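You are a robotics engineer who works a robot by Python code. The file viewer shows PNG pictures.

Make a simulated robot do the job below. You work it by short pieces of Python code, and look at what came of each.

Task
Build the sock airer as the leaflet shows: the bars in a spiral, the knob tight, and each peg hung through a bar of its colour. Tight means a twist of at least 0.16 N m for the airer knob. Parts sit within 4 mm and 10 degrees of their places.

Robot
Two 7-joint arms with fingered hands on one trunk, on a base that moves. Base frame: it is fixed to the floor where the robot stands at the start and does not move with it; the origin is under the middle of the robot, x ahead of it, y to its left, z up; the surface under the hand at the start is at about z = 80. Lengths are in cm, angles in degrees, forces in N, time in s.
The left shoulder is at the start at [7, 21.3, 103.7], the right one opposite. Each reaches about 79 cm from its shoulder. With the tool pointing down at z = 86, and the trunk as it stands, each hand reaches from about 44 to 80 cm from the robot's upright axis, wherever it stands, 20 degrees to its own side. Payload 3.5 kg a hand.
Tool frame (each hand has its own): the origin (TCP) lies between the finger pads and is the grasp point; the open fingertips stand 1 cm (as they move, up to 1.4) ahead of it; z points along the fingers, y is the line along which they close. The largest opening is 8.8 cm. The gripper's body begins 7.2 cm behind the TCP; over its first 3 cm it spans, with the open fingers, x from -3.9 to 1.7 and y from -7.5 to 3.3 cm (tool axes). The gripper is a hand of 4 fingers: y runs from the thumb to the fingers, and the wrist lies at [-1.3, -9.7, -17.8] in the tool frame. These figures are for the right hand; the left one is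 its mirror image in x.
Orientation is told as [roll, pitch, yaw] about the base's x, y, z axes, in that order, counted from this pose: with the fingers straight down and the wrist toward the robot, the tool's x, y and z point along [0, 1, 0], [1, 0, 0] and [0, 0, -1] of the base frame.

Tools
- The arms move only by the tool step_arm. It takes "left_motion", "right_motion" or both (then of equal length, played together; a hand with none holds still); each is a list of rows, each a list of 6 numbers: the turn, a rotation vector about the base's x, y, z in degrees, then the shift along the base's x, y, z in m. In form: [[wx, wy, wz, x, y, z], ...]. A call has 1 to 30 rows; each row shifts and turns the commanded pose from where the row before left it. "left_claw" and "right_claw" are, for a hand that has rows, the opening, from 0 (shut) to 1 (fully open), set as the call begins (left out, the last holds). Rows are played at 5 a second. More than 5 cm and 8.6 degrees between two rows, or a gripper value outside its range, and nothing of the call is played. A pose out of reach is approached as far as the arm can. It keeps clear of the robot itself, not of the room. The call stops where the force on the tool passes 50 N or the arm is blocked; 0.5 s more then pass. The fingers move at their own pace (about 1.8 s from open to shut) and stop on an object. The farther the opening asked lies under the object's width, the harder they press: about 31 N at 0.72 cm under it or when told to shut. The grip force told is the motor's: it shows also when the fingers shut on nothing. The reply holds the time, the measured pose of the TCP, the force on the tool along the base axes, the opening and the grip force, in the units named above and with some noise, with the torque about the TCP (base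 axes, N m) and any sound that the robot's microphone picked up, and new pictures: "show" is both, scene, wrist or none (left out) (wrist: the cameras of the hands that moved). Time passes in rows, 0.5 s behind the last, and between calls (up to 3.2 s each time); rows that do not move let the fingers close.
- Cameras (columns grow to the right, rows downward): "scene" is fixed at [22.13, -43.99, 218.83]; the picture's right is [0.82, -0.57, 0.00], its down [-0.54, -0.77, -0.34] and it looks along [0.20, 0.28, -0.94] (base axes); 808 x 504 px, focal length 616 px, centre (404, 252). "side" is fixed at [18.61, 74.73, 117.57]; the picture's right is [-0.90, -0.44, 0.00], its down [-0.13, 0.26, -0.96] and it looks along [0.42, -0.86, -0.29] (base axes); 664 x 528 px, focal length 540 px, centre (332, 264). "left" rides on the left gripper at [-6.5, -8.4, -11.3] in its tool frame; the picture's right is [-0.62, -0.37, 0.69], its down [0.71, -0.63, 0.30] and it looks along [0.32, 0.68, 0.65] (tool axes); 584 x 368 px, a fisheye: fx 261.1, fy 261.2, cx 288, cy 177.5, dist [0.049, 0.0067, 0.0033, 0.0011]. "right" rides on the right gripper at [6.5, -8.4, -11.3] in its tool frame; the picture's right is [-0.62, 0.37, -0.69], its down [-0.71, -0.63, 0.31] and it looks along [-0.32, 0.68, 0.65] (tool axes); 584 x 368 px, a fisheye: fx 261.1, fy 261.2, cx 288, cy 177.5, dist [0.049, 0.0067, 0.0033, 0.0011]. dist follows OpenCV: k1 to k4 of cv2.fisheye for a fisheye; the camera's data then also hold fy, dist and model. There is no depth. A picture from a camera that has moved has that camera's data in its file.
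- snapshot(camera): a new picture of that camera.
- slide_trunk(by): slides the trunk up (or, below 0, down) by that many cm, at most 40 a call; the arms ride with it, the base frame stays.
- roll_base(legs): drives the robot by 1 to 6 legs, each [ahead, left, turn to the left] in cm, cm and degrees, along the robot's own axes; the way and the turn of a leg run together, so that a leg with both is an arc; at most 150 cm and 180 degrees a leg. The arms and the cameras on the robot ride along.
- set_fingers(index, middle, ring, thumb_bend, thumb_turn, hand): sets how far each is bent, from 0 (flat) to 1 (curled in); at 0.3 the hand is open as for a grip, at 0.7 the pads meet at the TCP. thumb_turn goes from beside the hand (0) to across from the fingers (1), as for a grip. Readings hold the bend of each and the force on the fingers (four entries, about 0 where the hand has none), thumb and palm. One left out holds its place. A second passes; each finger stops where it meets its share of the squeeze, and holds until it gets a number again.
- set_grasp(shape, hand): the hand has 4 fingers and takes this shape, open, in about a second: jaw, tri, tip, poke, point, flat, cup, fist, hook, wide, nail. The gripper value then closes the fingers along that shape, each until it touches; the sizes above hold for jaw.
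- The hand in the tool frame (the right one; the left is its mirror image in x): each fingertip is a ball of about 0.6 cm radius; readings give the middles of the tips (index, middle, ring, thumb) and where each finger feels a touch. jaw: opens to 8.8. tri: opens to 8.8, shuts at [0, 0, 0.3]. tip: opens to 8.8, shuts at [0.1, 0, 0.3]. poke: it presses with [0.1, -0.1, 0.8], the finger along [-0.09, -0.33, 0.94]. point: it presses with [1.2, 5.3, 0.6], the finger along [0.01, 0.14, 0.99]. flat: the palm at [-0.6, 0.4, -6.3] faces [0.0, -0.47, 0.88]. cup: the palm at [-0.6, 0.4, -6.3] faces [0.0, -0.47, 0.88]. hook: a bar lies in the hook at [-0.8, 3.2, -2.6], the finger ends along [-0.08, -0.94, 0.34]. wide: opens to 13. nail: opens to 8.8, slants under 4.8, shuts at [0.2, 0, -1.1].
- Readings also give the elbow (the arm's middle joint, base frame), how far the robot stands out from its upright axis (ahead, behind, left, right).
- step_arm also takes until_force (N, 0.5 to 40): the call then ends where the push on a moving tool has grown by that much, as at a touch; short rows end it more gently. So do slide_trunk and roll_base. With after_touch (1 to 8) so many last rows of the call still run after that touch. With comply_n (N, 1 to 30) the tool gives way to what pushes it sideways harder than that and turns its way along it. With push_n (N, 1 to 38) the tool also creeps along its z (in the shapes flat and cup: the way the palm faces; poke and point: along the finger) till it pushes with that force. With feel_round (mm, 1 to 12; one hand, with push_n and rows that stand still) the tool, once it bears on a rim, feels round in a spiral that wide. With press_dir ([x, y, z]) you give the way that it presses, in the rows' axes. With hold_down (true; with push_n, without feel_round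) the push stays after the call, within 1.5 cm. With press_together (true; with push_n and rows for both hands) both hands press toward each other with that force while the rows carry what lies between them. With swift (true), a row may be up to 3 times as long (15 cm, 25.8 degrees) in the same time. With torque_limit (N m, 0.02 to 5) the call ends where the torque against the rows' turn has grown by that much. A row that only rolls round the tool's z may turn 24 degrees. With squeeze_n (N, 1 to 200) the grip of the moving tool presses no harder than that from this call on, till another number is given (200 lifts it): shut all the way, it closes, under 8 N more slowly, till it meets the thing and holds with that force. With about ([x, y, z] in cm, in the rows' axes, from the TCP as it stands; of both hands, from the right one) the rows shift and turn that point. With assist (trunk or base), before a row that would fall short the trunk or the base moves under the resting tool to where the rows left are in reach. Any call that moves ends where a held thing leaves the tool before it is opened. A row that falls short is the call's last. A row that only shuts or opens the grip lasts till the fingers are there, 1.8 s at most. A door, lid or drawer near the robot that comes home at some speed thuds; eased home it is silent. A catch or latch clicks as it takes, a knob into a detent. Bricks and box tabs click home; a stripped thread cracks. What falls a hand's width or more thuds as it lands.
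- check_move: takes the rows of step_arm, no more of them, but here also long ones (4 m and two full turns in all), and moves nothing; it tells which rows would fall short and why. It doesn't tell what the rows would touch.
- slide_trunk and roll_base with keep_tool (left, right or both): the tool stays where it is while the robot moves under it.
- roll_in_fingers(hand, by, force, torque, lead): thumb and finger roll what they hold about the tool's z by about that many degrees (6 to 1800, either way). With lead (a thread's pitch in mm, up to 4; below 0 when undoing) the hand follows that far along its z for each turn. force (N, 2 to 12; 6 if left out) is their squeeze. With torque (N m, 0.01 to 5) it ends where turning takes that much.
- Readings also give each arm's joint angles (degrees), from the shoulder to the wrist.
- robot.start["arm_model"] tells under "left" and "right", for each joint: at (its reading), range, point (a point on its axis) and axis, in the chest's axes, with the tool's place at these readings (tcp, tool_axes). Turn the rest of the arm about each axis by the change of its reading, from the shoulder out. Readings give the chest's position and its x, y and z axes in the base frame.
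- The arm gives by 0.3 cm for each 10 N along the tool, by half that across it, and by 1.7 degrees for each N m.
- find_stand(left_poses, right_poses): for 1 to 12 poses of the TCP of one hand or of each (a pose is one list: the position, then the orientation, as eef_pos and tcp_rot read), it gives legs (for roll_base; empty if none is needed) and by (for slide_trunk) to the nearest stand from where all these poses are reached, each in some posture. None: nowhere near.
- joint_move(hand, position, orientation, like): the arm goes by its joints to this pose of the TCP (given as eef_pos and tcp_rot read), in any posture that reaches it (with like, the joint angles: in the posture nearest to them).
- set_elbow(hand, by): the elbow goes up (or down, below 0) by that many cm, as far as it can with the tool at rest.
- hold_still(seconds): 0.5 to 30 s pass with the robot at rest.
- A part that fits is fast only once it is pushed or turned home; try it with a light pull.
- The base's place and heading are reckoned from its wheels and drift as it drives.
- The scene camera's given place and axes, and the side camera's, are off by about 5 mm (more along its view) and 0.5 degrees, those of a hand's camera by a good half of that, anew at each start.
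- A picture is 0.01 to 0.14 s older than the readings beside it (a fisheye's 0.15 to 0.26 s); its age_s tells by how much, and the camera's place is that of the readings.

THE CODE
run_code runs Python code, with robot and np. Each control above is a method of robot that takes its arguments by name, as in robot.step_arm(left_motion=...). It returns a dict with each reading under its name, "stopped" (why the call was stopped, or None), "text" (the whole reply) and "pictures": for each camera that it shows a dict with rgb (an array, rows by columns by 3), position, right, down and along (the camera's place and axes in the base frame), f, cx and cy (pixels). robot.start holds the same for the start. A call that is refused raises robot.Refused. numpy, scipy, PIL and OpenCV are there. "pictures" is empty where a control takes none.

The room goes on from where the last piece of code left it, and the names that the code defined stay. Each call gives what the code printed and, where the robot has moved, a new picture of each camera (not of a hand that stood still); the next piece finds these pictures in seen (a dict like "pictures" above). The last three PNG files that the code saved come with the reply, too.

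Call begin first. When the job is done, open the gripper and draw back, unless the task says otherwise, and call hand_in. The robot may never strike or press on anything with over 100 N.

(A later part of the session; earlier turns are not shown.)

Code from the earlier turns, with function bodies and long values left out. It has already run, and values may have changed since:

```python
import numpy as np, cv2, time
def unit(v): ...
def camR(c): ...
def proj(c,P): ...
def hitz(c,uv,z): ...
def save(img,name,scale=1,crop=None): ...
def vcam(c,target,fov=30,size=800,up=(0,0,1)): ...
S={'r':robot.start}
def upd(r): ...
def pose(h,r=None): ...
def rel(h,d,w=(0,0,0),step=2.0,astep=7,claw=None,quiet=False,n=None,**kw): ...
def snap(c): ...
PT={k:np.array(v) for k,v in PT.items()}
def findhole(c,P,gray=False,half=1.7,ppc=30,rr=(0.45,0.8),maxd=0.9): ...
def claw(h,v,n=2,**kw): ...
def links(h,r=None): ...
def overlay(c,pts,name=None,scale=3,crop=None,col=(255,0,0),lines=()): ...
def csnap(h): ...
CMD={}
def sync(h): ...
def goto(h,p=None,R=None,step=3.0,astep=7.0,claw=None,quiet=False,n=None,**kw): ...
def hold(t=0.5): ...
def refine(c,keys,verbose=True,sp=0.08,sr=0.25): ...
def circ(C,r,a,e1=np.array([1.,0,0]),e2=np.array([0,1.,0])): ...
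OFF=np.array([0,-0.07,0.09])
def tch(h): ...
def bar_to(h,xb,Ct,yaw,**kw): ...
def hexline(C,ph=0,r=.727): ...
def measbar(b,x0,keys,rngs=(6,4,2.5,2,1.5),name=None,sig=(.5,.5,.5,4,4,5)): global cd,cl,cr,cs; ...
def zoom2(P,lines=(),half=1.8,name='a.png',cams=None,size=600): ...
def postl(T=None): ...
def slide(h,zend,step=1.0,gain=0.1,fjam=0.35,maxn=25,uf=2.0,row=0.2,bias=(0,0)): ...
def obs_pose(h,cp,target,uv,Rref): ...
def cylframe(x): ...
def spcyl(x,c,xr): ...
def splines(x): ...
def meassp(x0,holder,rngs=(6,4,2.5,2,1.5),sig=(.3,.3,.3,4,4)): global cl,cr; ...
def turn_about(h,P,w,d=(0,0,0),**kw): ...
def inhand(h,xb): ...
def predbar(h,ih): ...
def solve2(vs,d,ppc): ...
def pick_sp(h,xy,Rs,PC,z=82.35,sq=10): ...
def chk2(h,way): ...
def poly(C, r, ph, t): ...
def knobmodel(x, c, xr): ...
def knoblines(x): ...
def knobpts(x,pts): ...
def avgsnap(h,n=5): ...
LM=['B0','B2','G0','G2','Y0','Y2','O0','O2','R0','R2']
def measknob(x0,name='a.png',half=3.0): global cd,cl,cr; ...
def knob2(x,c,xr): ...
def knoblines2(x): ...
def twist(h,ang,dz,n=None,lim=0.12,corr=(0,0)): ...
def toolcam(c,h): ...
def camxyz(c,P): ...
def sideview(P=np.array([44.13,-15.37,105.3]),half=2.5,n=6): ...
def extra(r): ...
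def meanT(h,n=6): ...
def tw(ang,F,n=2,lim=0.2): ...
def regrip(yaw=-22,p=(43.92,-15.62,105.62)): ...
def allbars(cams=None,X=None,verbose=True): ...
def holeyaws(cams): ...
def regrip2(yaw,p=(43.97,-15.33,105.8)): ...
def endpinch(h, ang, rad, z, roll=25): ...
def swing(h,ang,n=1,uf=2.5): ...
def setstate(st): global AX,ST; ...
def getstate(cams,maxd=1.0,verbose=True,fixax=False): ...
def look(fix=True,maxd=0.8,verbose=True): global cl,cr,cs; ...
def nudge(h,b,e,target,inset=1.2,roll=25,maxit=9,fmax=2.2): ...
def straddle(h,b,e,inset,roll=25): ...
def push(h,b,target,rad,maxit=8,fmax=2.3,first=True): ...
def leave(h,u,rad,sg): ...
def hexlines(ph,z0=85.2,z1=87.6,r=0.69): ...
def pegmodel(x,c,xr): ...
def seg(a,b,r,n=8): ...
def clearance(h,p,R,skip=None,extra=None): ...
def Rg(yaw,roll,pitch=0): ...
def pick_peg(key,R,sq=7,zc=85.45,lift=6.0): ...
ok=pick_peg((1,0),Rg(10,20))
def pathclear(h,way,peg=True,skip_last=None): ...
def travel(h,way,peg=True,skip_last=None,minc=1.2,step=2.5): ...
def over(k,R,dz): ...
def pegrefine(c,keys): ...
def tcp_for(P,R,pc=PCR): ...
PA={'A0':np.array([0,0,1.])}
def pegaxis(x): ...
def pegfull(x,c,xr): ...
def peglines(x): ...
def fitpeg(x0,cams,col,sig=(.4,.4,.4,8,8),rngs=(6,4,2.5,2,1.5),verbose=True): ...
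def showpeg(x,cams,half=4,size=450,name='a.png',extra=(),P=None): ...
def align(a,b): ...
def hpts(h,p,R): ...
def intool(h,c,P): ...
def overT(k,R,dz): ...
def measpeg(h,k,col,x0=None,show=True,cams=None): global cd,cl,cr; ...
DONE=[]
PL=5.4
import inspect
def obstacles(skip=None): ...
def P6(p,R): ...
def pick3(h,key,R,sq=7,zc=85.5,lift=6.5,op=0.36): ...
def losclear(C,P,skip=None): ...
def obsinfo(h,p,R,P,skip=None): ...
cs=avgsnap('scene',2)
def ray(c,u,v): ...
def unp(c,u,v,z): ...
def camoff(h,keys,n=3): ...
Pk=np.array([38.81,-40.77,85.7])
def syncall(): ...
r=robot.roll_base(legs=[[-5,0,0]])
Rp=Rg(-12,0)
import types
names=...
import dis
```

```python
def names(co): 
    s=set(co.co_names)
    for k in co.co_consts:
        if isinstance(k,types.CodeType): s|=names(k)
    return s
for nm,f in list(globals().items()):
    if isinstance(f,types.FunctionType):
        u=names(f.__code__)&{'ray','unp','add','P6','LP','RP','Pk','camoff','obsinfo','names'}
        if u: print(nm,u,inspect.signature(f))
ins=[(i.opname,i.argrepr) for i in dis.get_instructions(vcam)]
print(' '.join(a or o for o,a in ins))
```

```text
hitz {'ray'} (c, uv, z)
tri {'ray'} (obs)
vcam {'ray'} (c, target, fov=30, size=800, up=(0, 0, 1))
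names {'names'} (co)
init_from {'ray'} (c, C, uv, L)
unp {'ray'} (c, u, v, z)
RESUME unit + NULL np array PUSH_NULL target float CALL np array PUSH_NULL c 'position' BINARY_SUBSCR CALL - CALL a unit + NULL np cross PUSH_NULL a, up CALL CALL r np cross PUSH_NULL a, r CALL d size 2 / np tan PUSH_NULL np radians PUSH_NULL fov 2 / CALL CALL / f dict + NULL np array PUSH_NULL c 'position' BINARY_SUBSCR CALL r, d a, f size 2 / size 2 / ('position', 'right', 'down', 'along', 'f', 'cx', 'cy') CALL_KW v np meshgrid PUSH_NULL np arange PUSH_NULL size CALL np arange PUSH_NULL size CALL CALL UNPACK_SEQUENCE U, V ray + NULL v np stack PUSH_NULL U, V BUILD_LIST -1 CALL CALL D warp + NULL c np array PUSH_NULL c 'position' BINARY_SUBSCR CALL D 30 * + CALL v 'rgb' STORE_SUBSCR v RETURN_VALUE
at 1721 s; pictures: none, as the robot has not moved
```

```python
def ray(c,uv):
    uv=np.array(uv,float); x=(uv[...,0]-c['cx'])/c['f']
    if c.get('model')=='fisheye':
        y=(uv[...,1]-c['cy'])/c['fy']; td=np.hypot(x,y); k=c['dist']; th=td.copy()
        for _ in range(12): th=td/(1+k[0]*th**2+k[1]*th**4+k[2]*th**6+k[3]*th**8)
        s=np.sin(th)/np.maximum(td,1e-9); q=np.stack([x*s,y*s,np.cos(th)],-1)
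    else:
        y=(uv[...,1]-c['cy'])/c['f']; q=np.stack([x,y,np.ones_like(x)],-1); q=q/np.linalg.norm(q,axis=-1,keepdims=True)
    return q@camR(c).T
c=csnap('left'); P=np.array([38.8,-44.8,86.]); print(hitz(c,proj(c,P),86.), hitz(cs,proj(cs,P),86.))
ok=pick3('left',(1,2),Rp); print(ok); links('left')
```

```text
[ 38.8 -44.8  86. ] [ 38.8 -44.8  86. ]
clear [8.5, 8.0]
peg [ 39.   -40.81  86.06   0.8    1.08] pinch error [ 0.21 -0.05]
at [39.24, -40.83, 85.47] want [ 38.87 -40.69  85.7 ]
  ff [4.7, 4.3, 0.1, 0.1, 7.5, 0.0] tips [[-0.77, 0.67, 0.26], [0.73, 0.58, 0.25], [2.11, -0.49, -5.35], [0.01, -1.58, 0.29]] touch [[-0.5, 0.41, 0.25], [0.52, 0.3, 0.22], None, [-0.11, -1.09, 0.36]] meanF [-0.15, -0.22, 0.05] T [0.01, 0.0, 0.0]
gap 0.83
  ff [3.7, 2.4, 0.1, 0.0, 5.5, 0.0] tips [[-0.75, 0.77, 0.43], [0.8, 0.64, 0.28], [2.07, -0.5, -5.34], [-0.11, -1.55, 0.28]] touch [[-0.5, 0.33, 0.46], [0.48, 0.26, 0.3], None, [-0.1, -1.23, 0.31]] meanF [0.14, -0.12, -0.19] T [0.0, -0.04, -0.02]
gap 0.79
True
left q [111.3, -15.2, 68.5, 89.2, 65.0, 16.2, 3.2] elbow [ 26.5 -16.5 125.2] j5 [ 27.2 -37.2 116.8] j6 [ 29.8 -37.6 110.1] j7 [ 33.  -38.3 105.7] tcp [ 39.  -40.9  92.3]
at 1733 s; pictures: scene, left, side, a.png
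```

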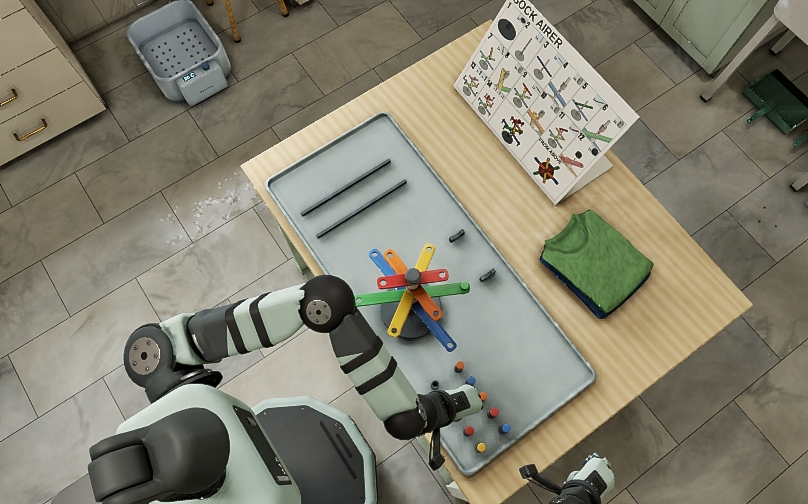

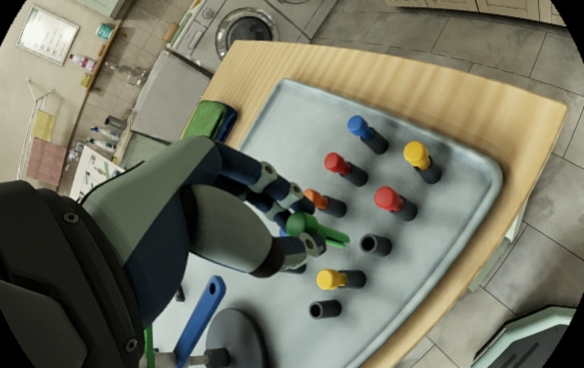

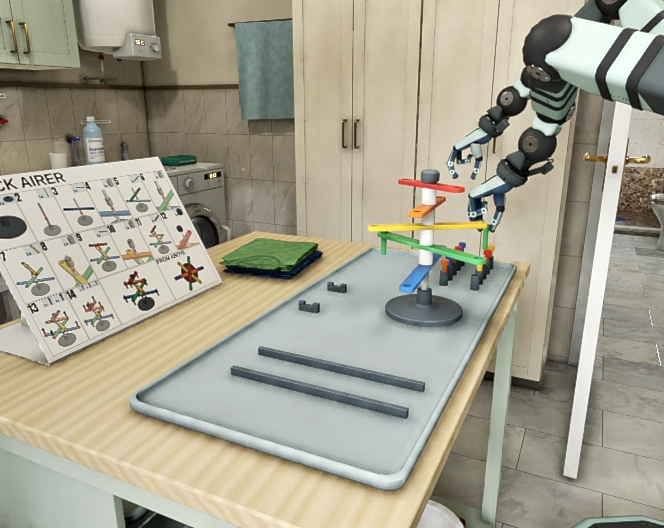

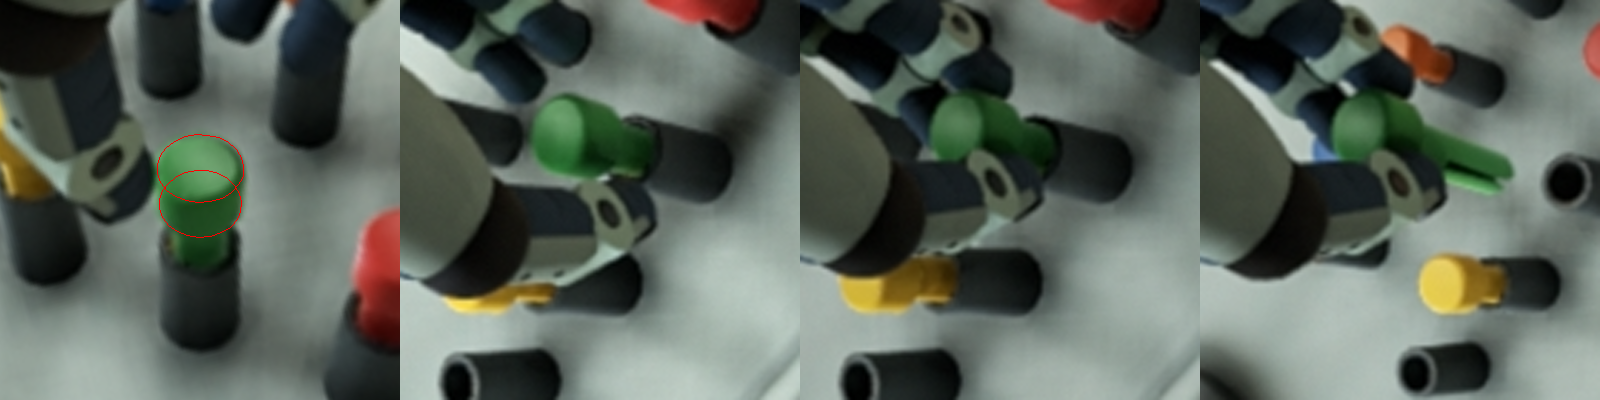

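```python
def tipcentre(h,r=None):
    T=np.array((r or S['r'])[h+'_fingertips'])[[0,1,3]]
    A=2*(T[1:,:2]-T[0,:2]); b=(T[1:,:2]**2).sum(1)-(T[0,:2]**2).sum(); c=np.linalg.solve(A,b); return np.r_[c,T[:,2].mean()]
def meanpose(h,n=3):
    P=[];C=[]
    for i in range(n):
        r=hold(0.5); P.append(r[h+'_eef_pos']); C.append(tipcentre(h))
    return np.mean(P,0),np.mean(C,0)
def meas2(h,k,col,names_=('left','side'),up=0.6,x0=None,sig=(.2,.2,.25,6,6)):
    global MC
    keys=[q for q in LM if q not in DONE]; MC=[]
    for nm in names_:
        c=avgsnap(nm,2)
        if nm in('left','right'): c=refine(c,keys,False)
        MC.append(c)
    p,R=pose(h); tc=tipcentre(h)
    if x0 is None: x0=np.r_[CMD[h][0]+OFF+R@tc+[0,0,up],0,0]
    print('guess',x0.round(2),'tc',tc.round(2))
    x=fitpeg(x0,MC,col,sig=sig)
    for nm,c in zip(names_,MC):
        if nm=='side': continue
        f=findhole(c,PT[k]); print('  hole',nm,None if f is None else (f[2]-PT[k]).round(2),end='')
    A=pegaxis(x); tip=x[:3]-PL*A; print('\n  tip-hole',(tip-PT[k]).round(2),'tilt',np.degrees(A[:2]).round(1))
    P=PT[k]+[0,0,min(2.4,max(tip[2]-PT[k][2]+1.8,0.8))]; vv=[vcam(c,P,np.degrees(2*3.6/np.linalg.norm(c['position']-P)),480) for c in MC]
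    save(np.hstack([np.vstack([v['rgb'],overlay(v,[],None,1,lines=peglines(x)+[circ(PT[k],0.59,np.linspace(0,6.3,25))])]) for v in vv]),'a.png')
    return x
PA['A0']=np.array([0,0,1.])
RG=Rg(50,0); tc=tipcentre('left'); print(tc)
hov=PT['G2']+[0,0,5.8]-OFF-RG@tc
travel('left',[(np.array([35,-36,102.]),Rg(5,0)),(np.array([33,-30,104.]),Rg(25,0)),(np.array([31,-19,104.]),RG),(np.array([31.5,-10.5,101.5]),RG),(hov,RG)],peg=True,skip_last='g',minc=0.9)
hold(1); tch('left'); links('left')
x=meas2('left','G2','g',up=0.72)
```

```text
[-0.058 -0.287  0.33 ]
clear [10.3, 8.2, 3.7, 2.9, 3.2] every row is in reach
  ff [5.1, 3.8, 0.1, 0.1, 7.2, 0.1] tips [[-0.75, 0.77, 0.43], [0.77, 0.64, 0.35], [2.1, -0.3, -5.5], [0.17, -1.48, 0.32]] touch [[-0.54, 0.42, 0.28], [0.49, 0.29, 0.3], None, [0.02, -1.06, 0.28]] meanF [0.2, -0.06, -0.06] T [0.03, -0.02, 0.0]
left q [145.2, 6.0, 45.8, 130.6, 66.9, -10.0, 64.1] elbow [ 18.8  -4.9 139.1] j5 [ 23.3 -19.5 122.9] j6 [ 27.2 -16.7 117.5] j7 [ 29.4 -14.1 113.1] tcp [ 34.5 -10.1  99.7]
guess [ 34.52 -10.37 100.04   0.     0.  ] tc [-0.07 -0.27  0.37]
peg top [ 34.6  -10.23 100.25] axis [0.031 0.065 0.997] tip [ 34.43 -10.58  94.87] [(26, 0.21), (27, 0.17)]
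  hole left None
  tip-hole [-0.03 -0.19  1.32] tilt [1.8 3.7]
at 1741 s; pictures: scene, left, side, a.png
```

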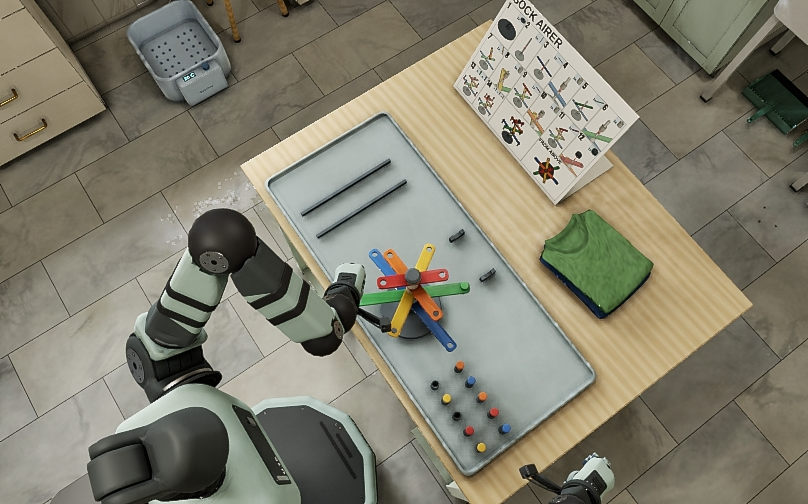

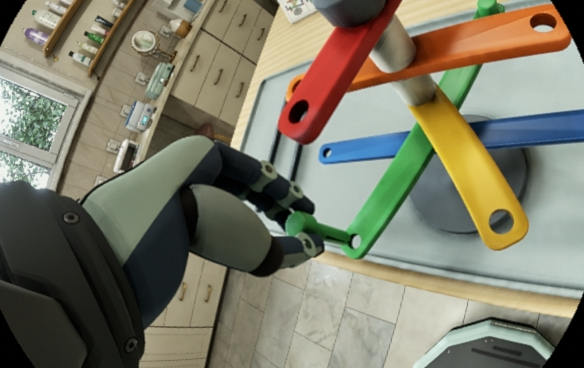

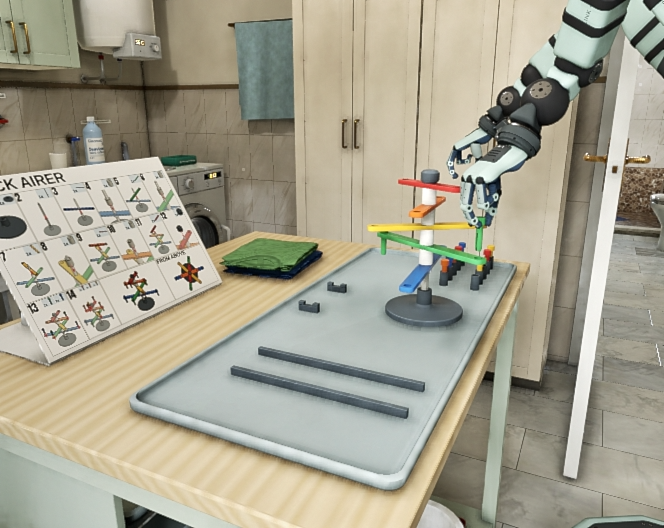

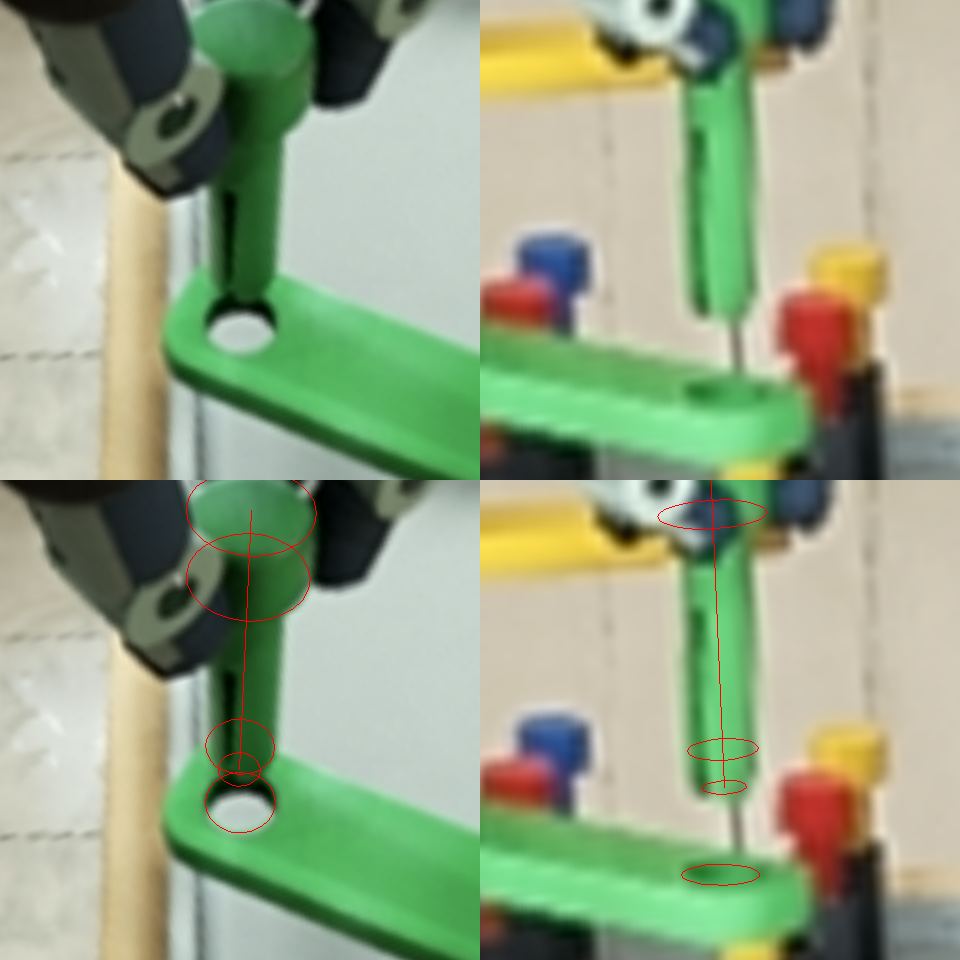

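```python
r=rel('left',[0.0,0.1,-0.95],step=0.3,until_force=2,alpha=0); hold(.8)
x0=x.copy(); x0[:3]+=[0,0.1,-0.95]
x=meas2('left','G2','g',x0=x0,sig=(.15,.15,.15,3,3))
```

```text
left pos [34.58, -9.92, 98.67] rot [0.0, 0.0, 50.1] F [-0.5, -0.1, -0.9] T [-0.02, -0.02, 0.01] gap 0.71 gf 6.8 stop: None
guess [ 34.6  -10.13  99.3    1.79   3.74] tc [-0.07 -0.27  0.37]
peg top [ 34.56 -10.26  99.28] axis [0.029 0.069 0.997] tip [ 34.4  -10.63  93.9 ] [(28, 0.24), (26, 0.22)]
  hole left None
  tip-hole [-0.06 -0.24  0.35] tilt [1.7 4. ]
at 1743 s; pictures: scene, left, side, a.png
```

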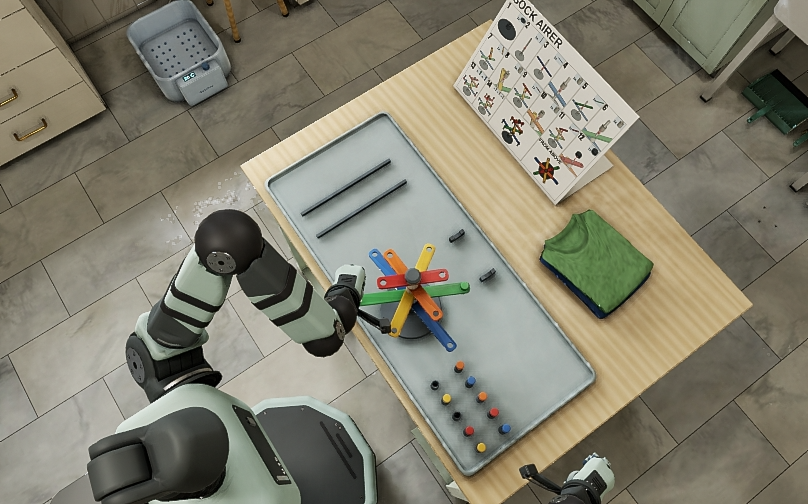

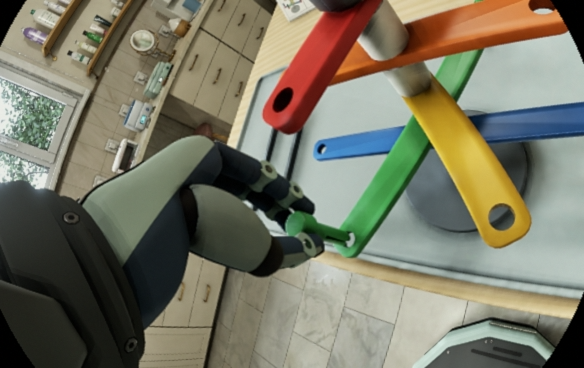

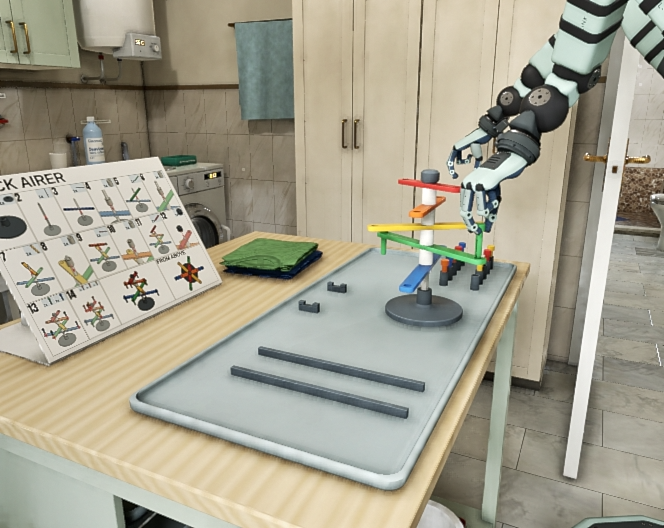

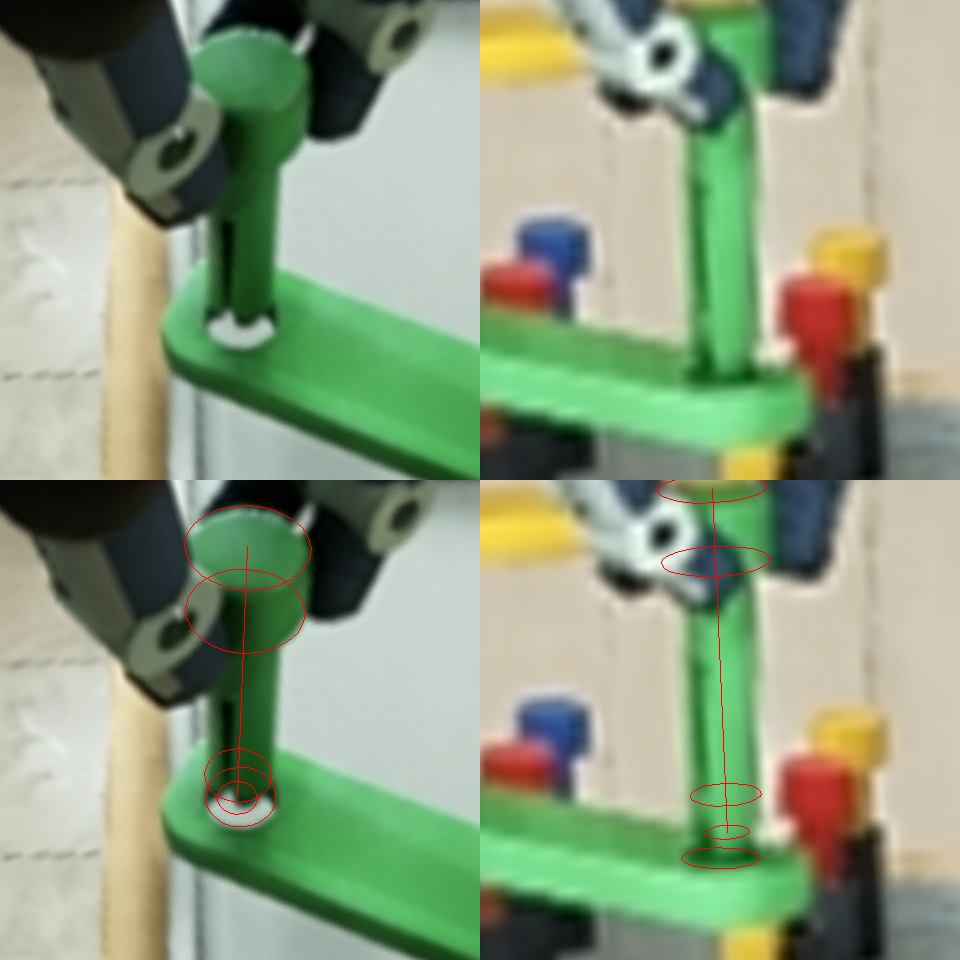

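```python
A=unit(np.array([0.015,0.035,1]))
r=rel('left',-1.5*A,step=0.2,until_force=2,alpha=0); r=hold(.8); tch('left')
x0=x.copy(); x0[:3]-=1.5*A
x=meas2('left','G2','g',x0=x0,sig=(.15,.15,.15,3,3))
```

```text
left pos [34.59, -9.93, 97.1] rot [0.0, 0.0, 50.1] F [-0.1, -0.6, -0.1] T [0.01, 0.0, 0.01] gap 0.53 gf 7.2 stop: None
  ff [3.6, 2.4, 0.0, 0.0, 4.8, 0.1] tips [[-0.73, 0.57, 0.35], [0.69, 0.32, 0.25], [2.1, -0.3, -5.5], [0.01, -1.07, 0.19]] touch [[-0.66, 0.41, 0.3], [0.7, 0.23, 0.21], None, [0.0, -0.93, 0.14]] meanF [-0.01, 0.11, 0.04] T [0.01, 0.01, 0.01]
guess [ 34.54 -10.31  97.78   1.69   3.97] tc [-0.12 -0.14  0.26]
peg top [ 34.65 -10.13  97.72] axis [0.042 0.093 0.995] tip [ 34.42 -10.64  92.35] [(26, 0.23), (25, 0.11)]
  hole left None
  tip-hole [-0.04 -0.25 -1.2 ] tilt [2.4 5.4]
at 1746 s; pictures: scene, left, side, a.png
```

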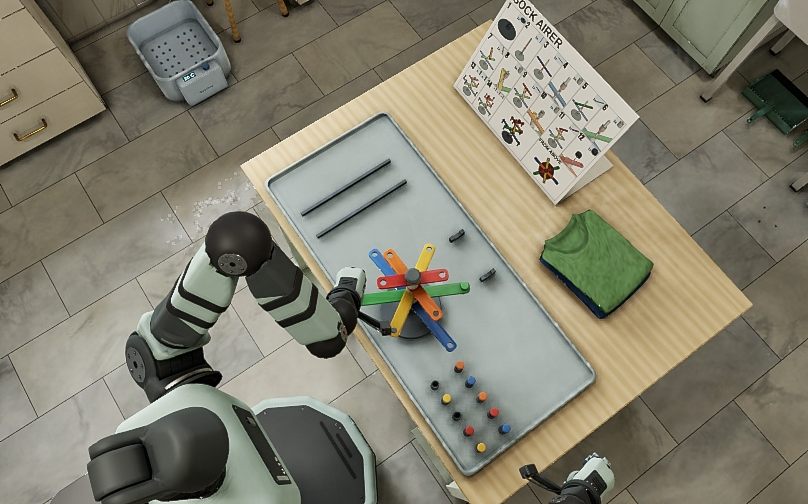

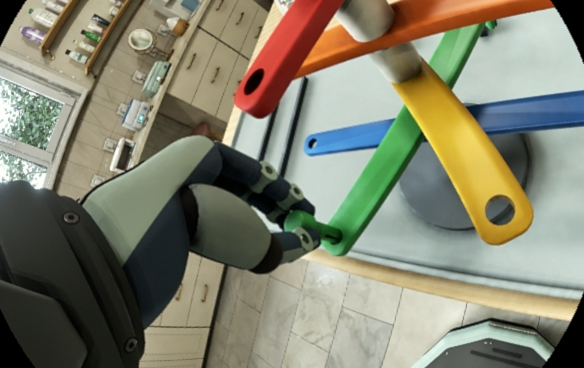

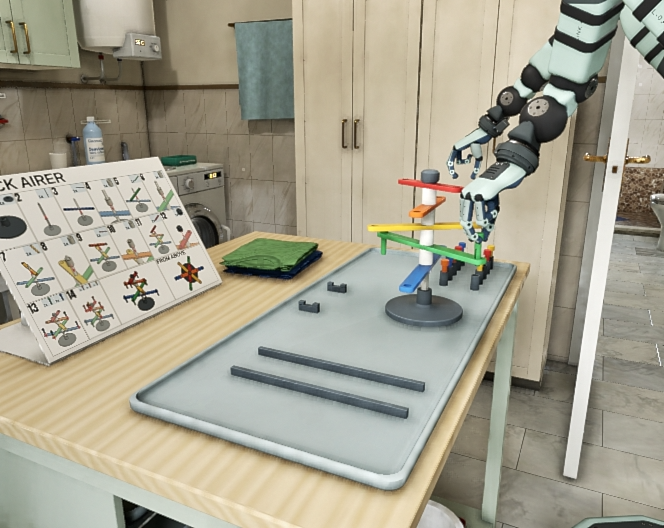

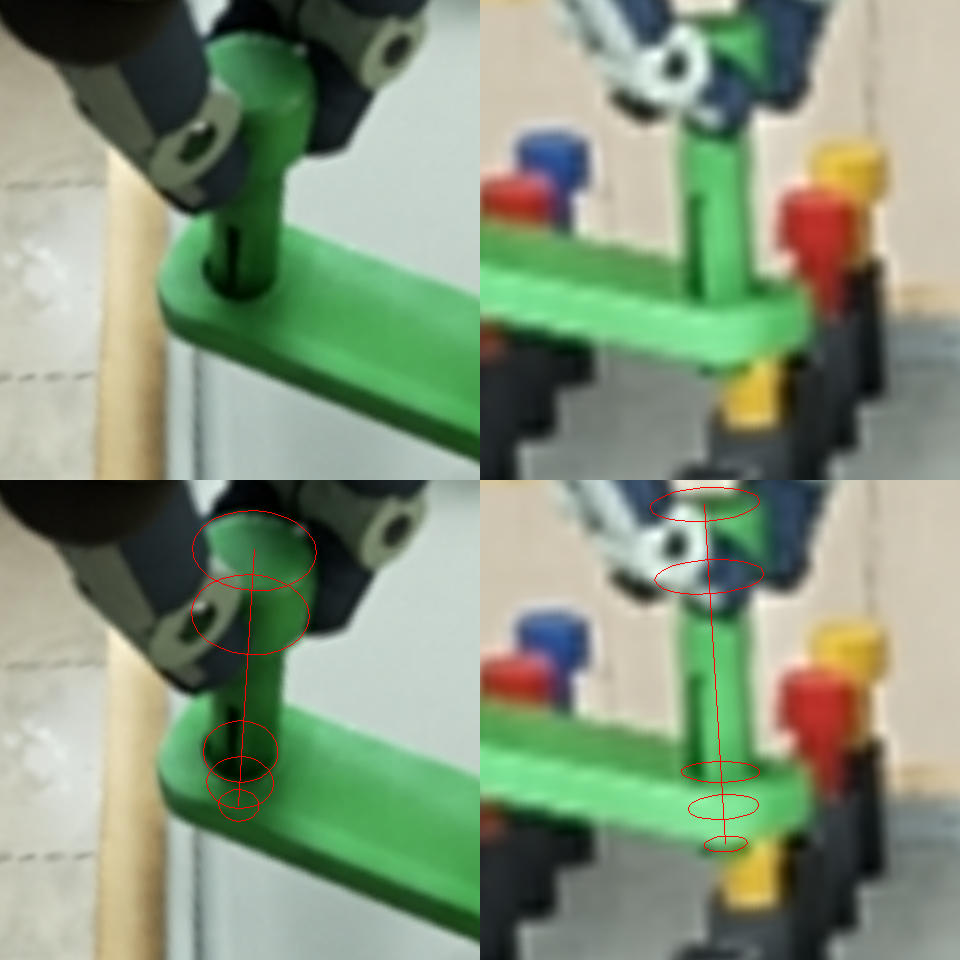

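```python
r=rel('left',[-0.04,-0.08,-2.1],step=0.25,until_force=2,alpha=0); tch('left')
assert not r['stopped']
claw('left',0.3,3); tch('left')
r=rel('left',[0,0,2.5],step=0.8,until_force=3,alpha=0)
print(pathclear('left',[(np.array([31.5,-10.5,101.5]),RG)],False,'g'))
goto('left',np.array([31.5,-10.5,101.5]),RG,step=1.2,quiet=True); hold(1)
DONE.append('G2')
def zoomk(k,names_,half=4,size=480,name='a.png',dz=-0.5):
    vv=[]
    for nm in names_:
        c=avgsnap(nm,2); P=PT[k]+[0,0,dz]; vv.append(vcam(c,P,np.degrees(2*half/np.linalg.norm(c['position']-P)),size)['rgb'])
    save(np.hstack(vv),name)
zoomk('G2',['left','side'])
```

```text
left pos [34.6, -10.14, 95.06] rot [0.1, 0.1, 50.1] F [-2.3, 1.0, 1.2] T [-0.03, 0.02, 0.01] gap 0.22 gf 6.1 stop: stopped in row 9 (left hand): the force on the tool changed by as much as was asked; the commanded pose now lies on the row's line, as far along as the tool got
  ff [4.4, 4.3, 0.0, 0.0, 5.4, 0.0] tips [[-0.79, 0.5, 0.46], [0.73, 0.06, 0.13], [2.01, -0.38, -5.36], [-0.05, -0.95, 0.22]] touch [[-0.65, 0.55, 0.41], [0.34, 0.03, 0.65], None, [-0.08, -1.01, 0.09]] meanF None T [-0.03, 0.02, 0.01]
Traceback (most recent call last):
  File "code213", line 2, in <module>
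    assert not r['stopped']
           ^^^^^^^^^^^^^^^^
AssertionError
at 1749 s; pictures: scene, left, side
```

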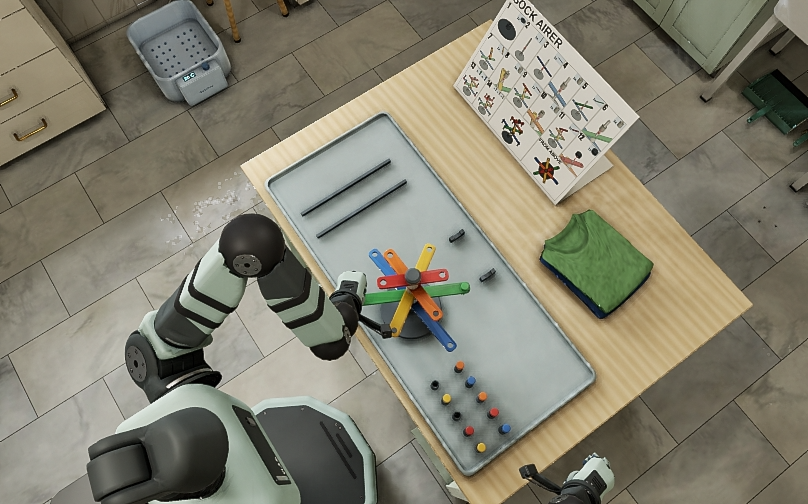

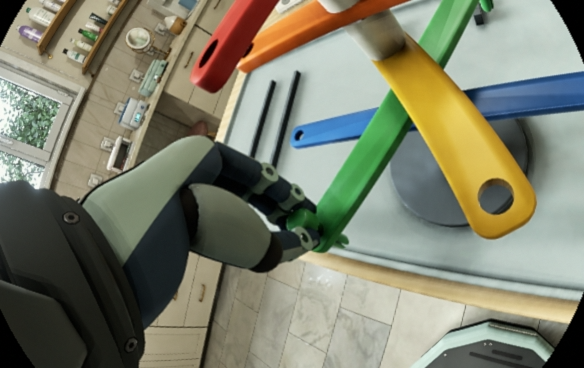

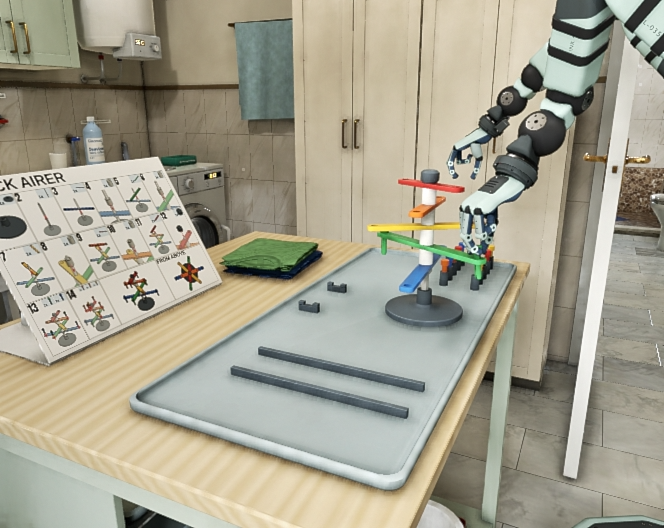

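```python
claw('left',0.3,3); r=hold(.6); tch('left')
r=rel('left',[0,0,2.5],step=0.6,until_force=3,alpha=0)
assert not r['stopped']
print(pathclear('left',[(np.array([31.5,-10.5,101.5]),RG)],False,'g'))
goto('left',np.array([31.5,-10.5,101.5]),RG,step=1.2,quiet=True); hold(1)
DONE.append('G2')
def zoomk(k,names_,half=4,size=480,name='a.png',dz=-0.5):
    vv=[]
    for nm in names_:
        c=avgsnap(nm,2); P=PT[k]+[0,0,dz]; vv.append(vcam(c,P,np.degrees(2*half/np.linalg.norm(c['position']-P)),size)['rgb'])
    save(np.hstack(vv),name)
zoomk('G2',['left','side']); look()
```

```text
ff [0.0, 0.1, 0.0, 0.1, 0.0, 0.1] tips [[-0.79, 1.92, 0.29], [0.69, 1.95, 0.32], [2.15, -0.6, -4.69], [0.07, -2.02, 0.18]] touch None meanF [-0.05, -0.07, -0.23] T [-0.05, -0.01, 0.03]
left pos [34.63, -10.4, 97.42] rot [0.1, 0.1, 50.1] F [-0.4, 0.6, 0.3] T [0.02, -0.01, 0.04] gap 2.73 gf 0.1 stop: None
[2.7]
{'x': 44.42, 'y0': -15.62, 'b': 93.97, 'g': -27.54, 'y': 32.38, 'o': 92.05, 'r': -26.66} n {'b': 3, 'g': 0, 'y': 3, 'o': 2, 'r': 3} maxres 0.7
at 1755 s; pictures: scene, left, side, a.png
```

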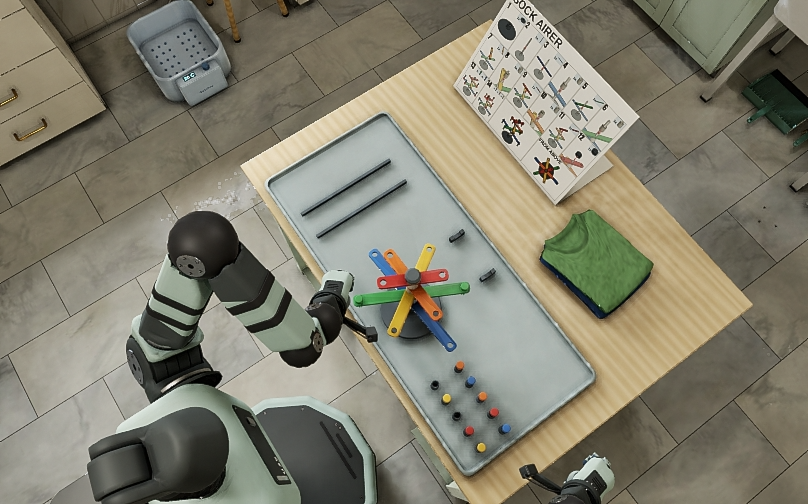

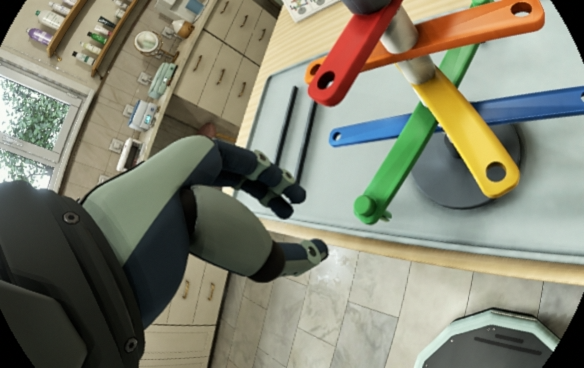

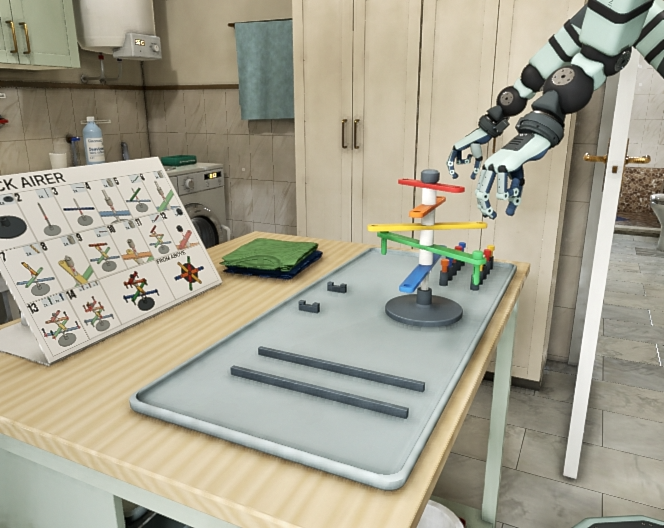

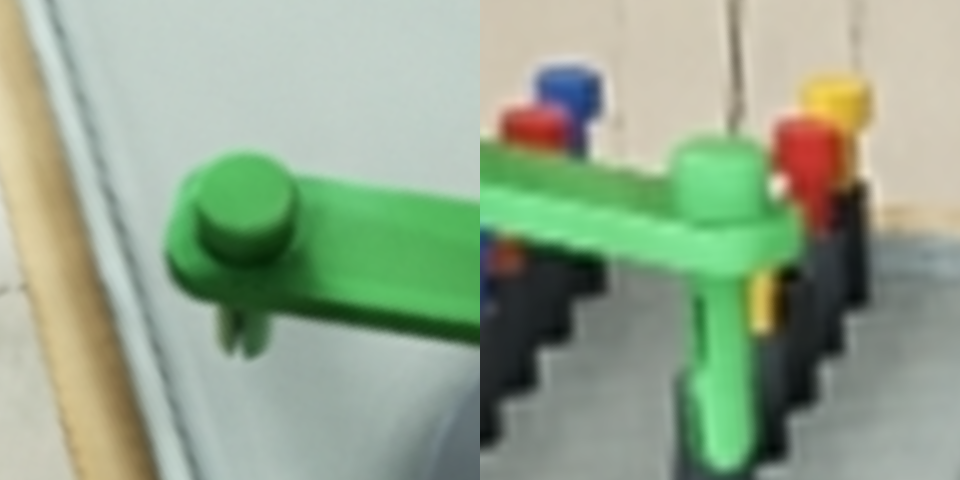

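```python
Rp=Rg(-12,0)
Pb=np.array([45.25,-36.89,85.7])
way=[(np.array([31,-19,104.]),RG),(np.array([33,-30,104.]),Rg(25,0)),(np.array([38,-37,100.]),Rg(0,0)),(Pb+[0,0,7],Rp)]
travel('left',way,peg=False)
for i in range(5):
    r=hold(.5); c=snap('left'); p,R=pose('left'); q=np.array(c['position'])-R@[-6.5,-8.4,-11.3]
    print(p,q.round(2),(q-p).round(2),CMD['left'][0].round(2))
for yb in (-25,-15,-5):
  RB=Rg(yb,0)
  for w in ([(np.array([46,-34,112.]),Rg(-20,0)),(np.array([50,-18,114.5]),Rg(-25,0)),(np.array([48,4,114.]),RB),(np.array([44.5,2,98.]),RB),(overT('B0',RB,6),RB),(overT('B0',RB,0.8),RB)],):
    print(yb,pathclear('left',w,True,'b'),chk2('left',w)[:200])
```

```text
clear [2.9, 4.6, 8.3, 6.4] every row is in reach
[ 45.34 -36.67  92.54] [ 45.33 -36.77  92.72] [-0.01 -0.1   0.18] [ 45.27 -36.83  92.67]
[ 45.34 -36.67  92.55] [ 45.34 -36.77  92.72] [ 0.   -0.1   0.17] [ 45.27 -36.83  92.67]
[ 45.35 -36.67  92.55] [ 45.36 -36.77  92.74] [ 0.01 -0.1   0.19] [ 45.27 -36.83  92.67]
[ 45.34 -36.67  92.55] [ 45.36 -36.77  92.73] [ 0.02 -0.1   0.18] [ 45.27 -36.83  92.67]
[ 45.34 -36.67  92.55] [ 45.35 -36.77  92.73] [ 0.01 -0.1   0.18] [ 45.27 -36.83  92.67]
-25 [6.1, 4.5, 4.3, 4.2, 0.8, 1.6] every row is in reach
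-15 [6.1, 4.5, 4.3, 4.2, 0.8, 2.0] every row is in reach
-5 [6.1, 4.5, 4.3, 4.2, 0.8, 2.3] every row is in reach
at 1765 s; pictures: scene, left, side
```

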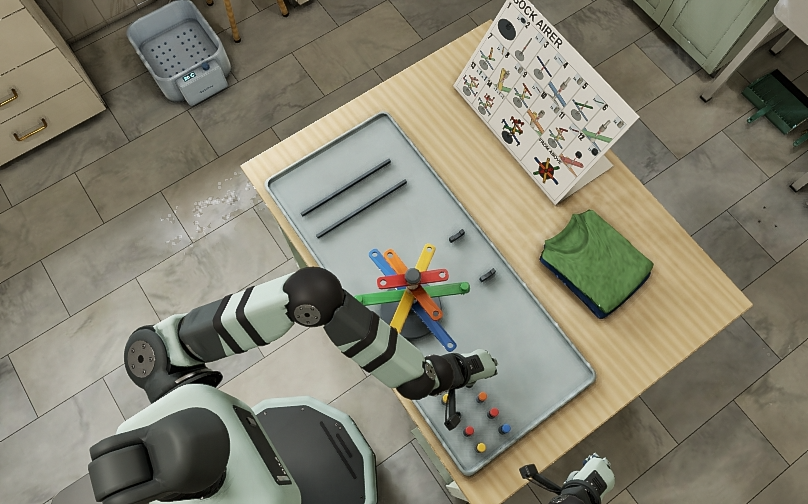

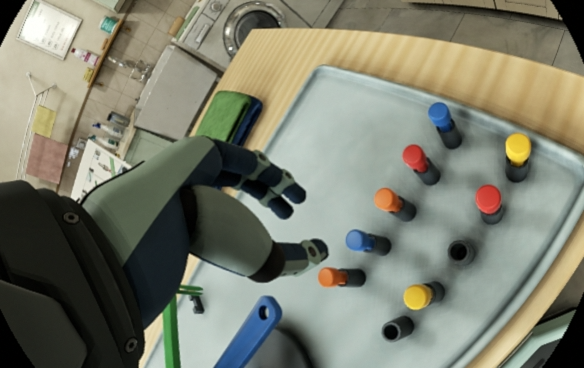

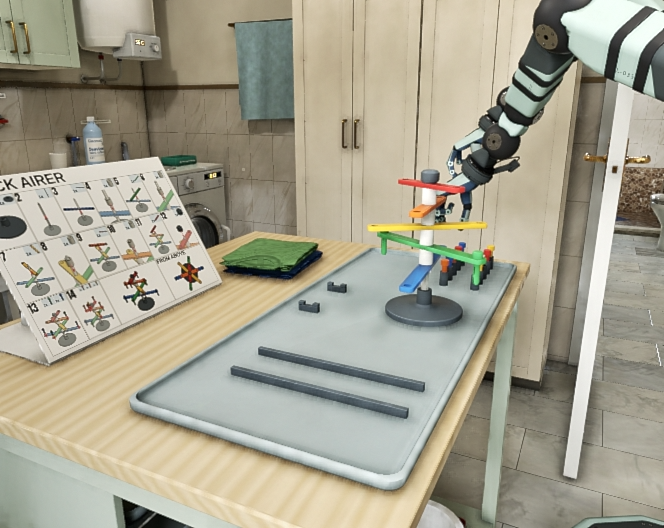

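```python
def camtcp(h,c=None):
    c=c or snap(h); p,R=pose(h); return np.array(c['position'])-R@[6.5 if h=='right' else -6.5,-8.4,-11.3]
r=rel('left',[0,0,0],n=1,claw=0.36,quiet=True,alpha=0)
acc=np.zeros(3); q0=camtcp('left'); p0=pose('left')[0]
for d in ([0,0,-1],[0,0,-1],[0.3,0,-1],[-0.3,0.2,-1],[0,-0.2,-0.5]):
    rel('left',d,step=1,alpha=0,quiet=True); hold(.8); acc+=d
    print('reading err',(pose('left')[0]-p0-acc).round(2),'camera err',(camtcp('left')-q0-acc).round(2))
```

```text
reading err [-0.12 -0.11  0.06] camera err [ 0.04 -0.04 -0.09]
reading err [-0.16 -0.13  0.01] camera err [-0.16 -0.04 -0.17]
reading err [-0.11 -0.08  0.06] camera err [-0.11  0.15 -0.09]
reading err [-0.1  -0.18  0.08] camera err [-0.05 -0.19 -0.26]
reading err [ 0.01 -0.17 -0.03] camera err [-0.03 -0.05 -0.15]
at 1773 s; pictures: scene, left, side
```

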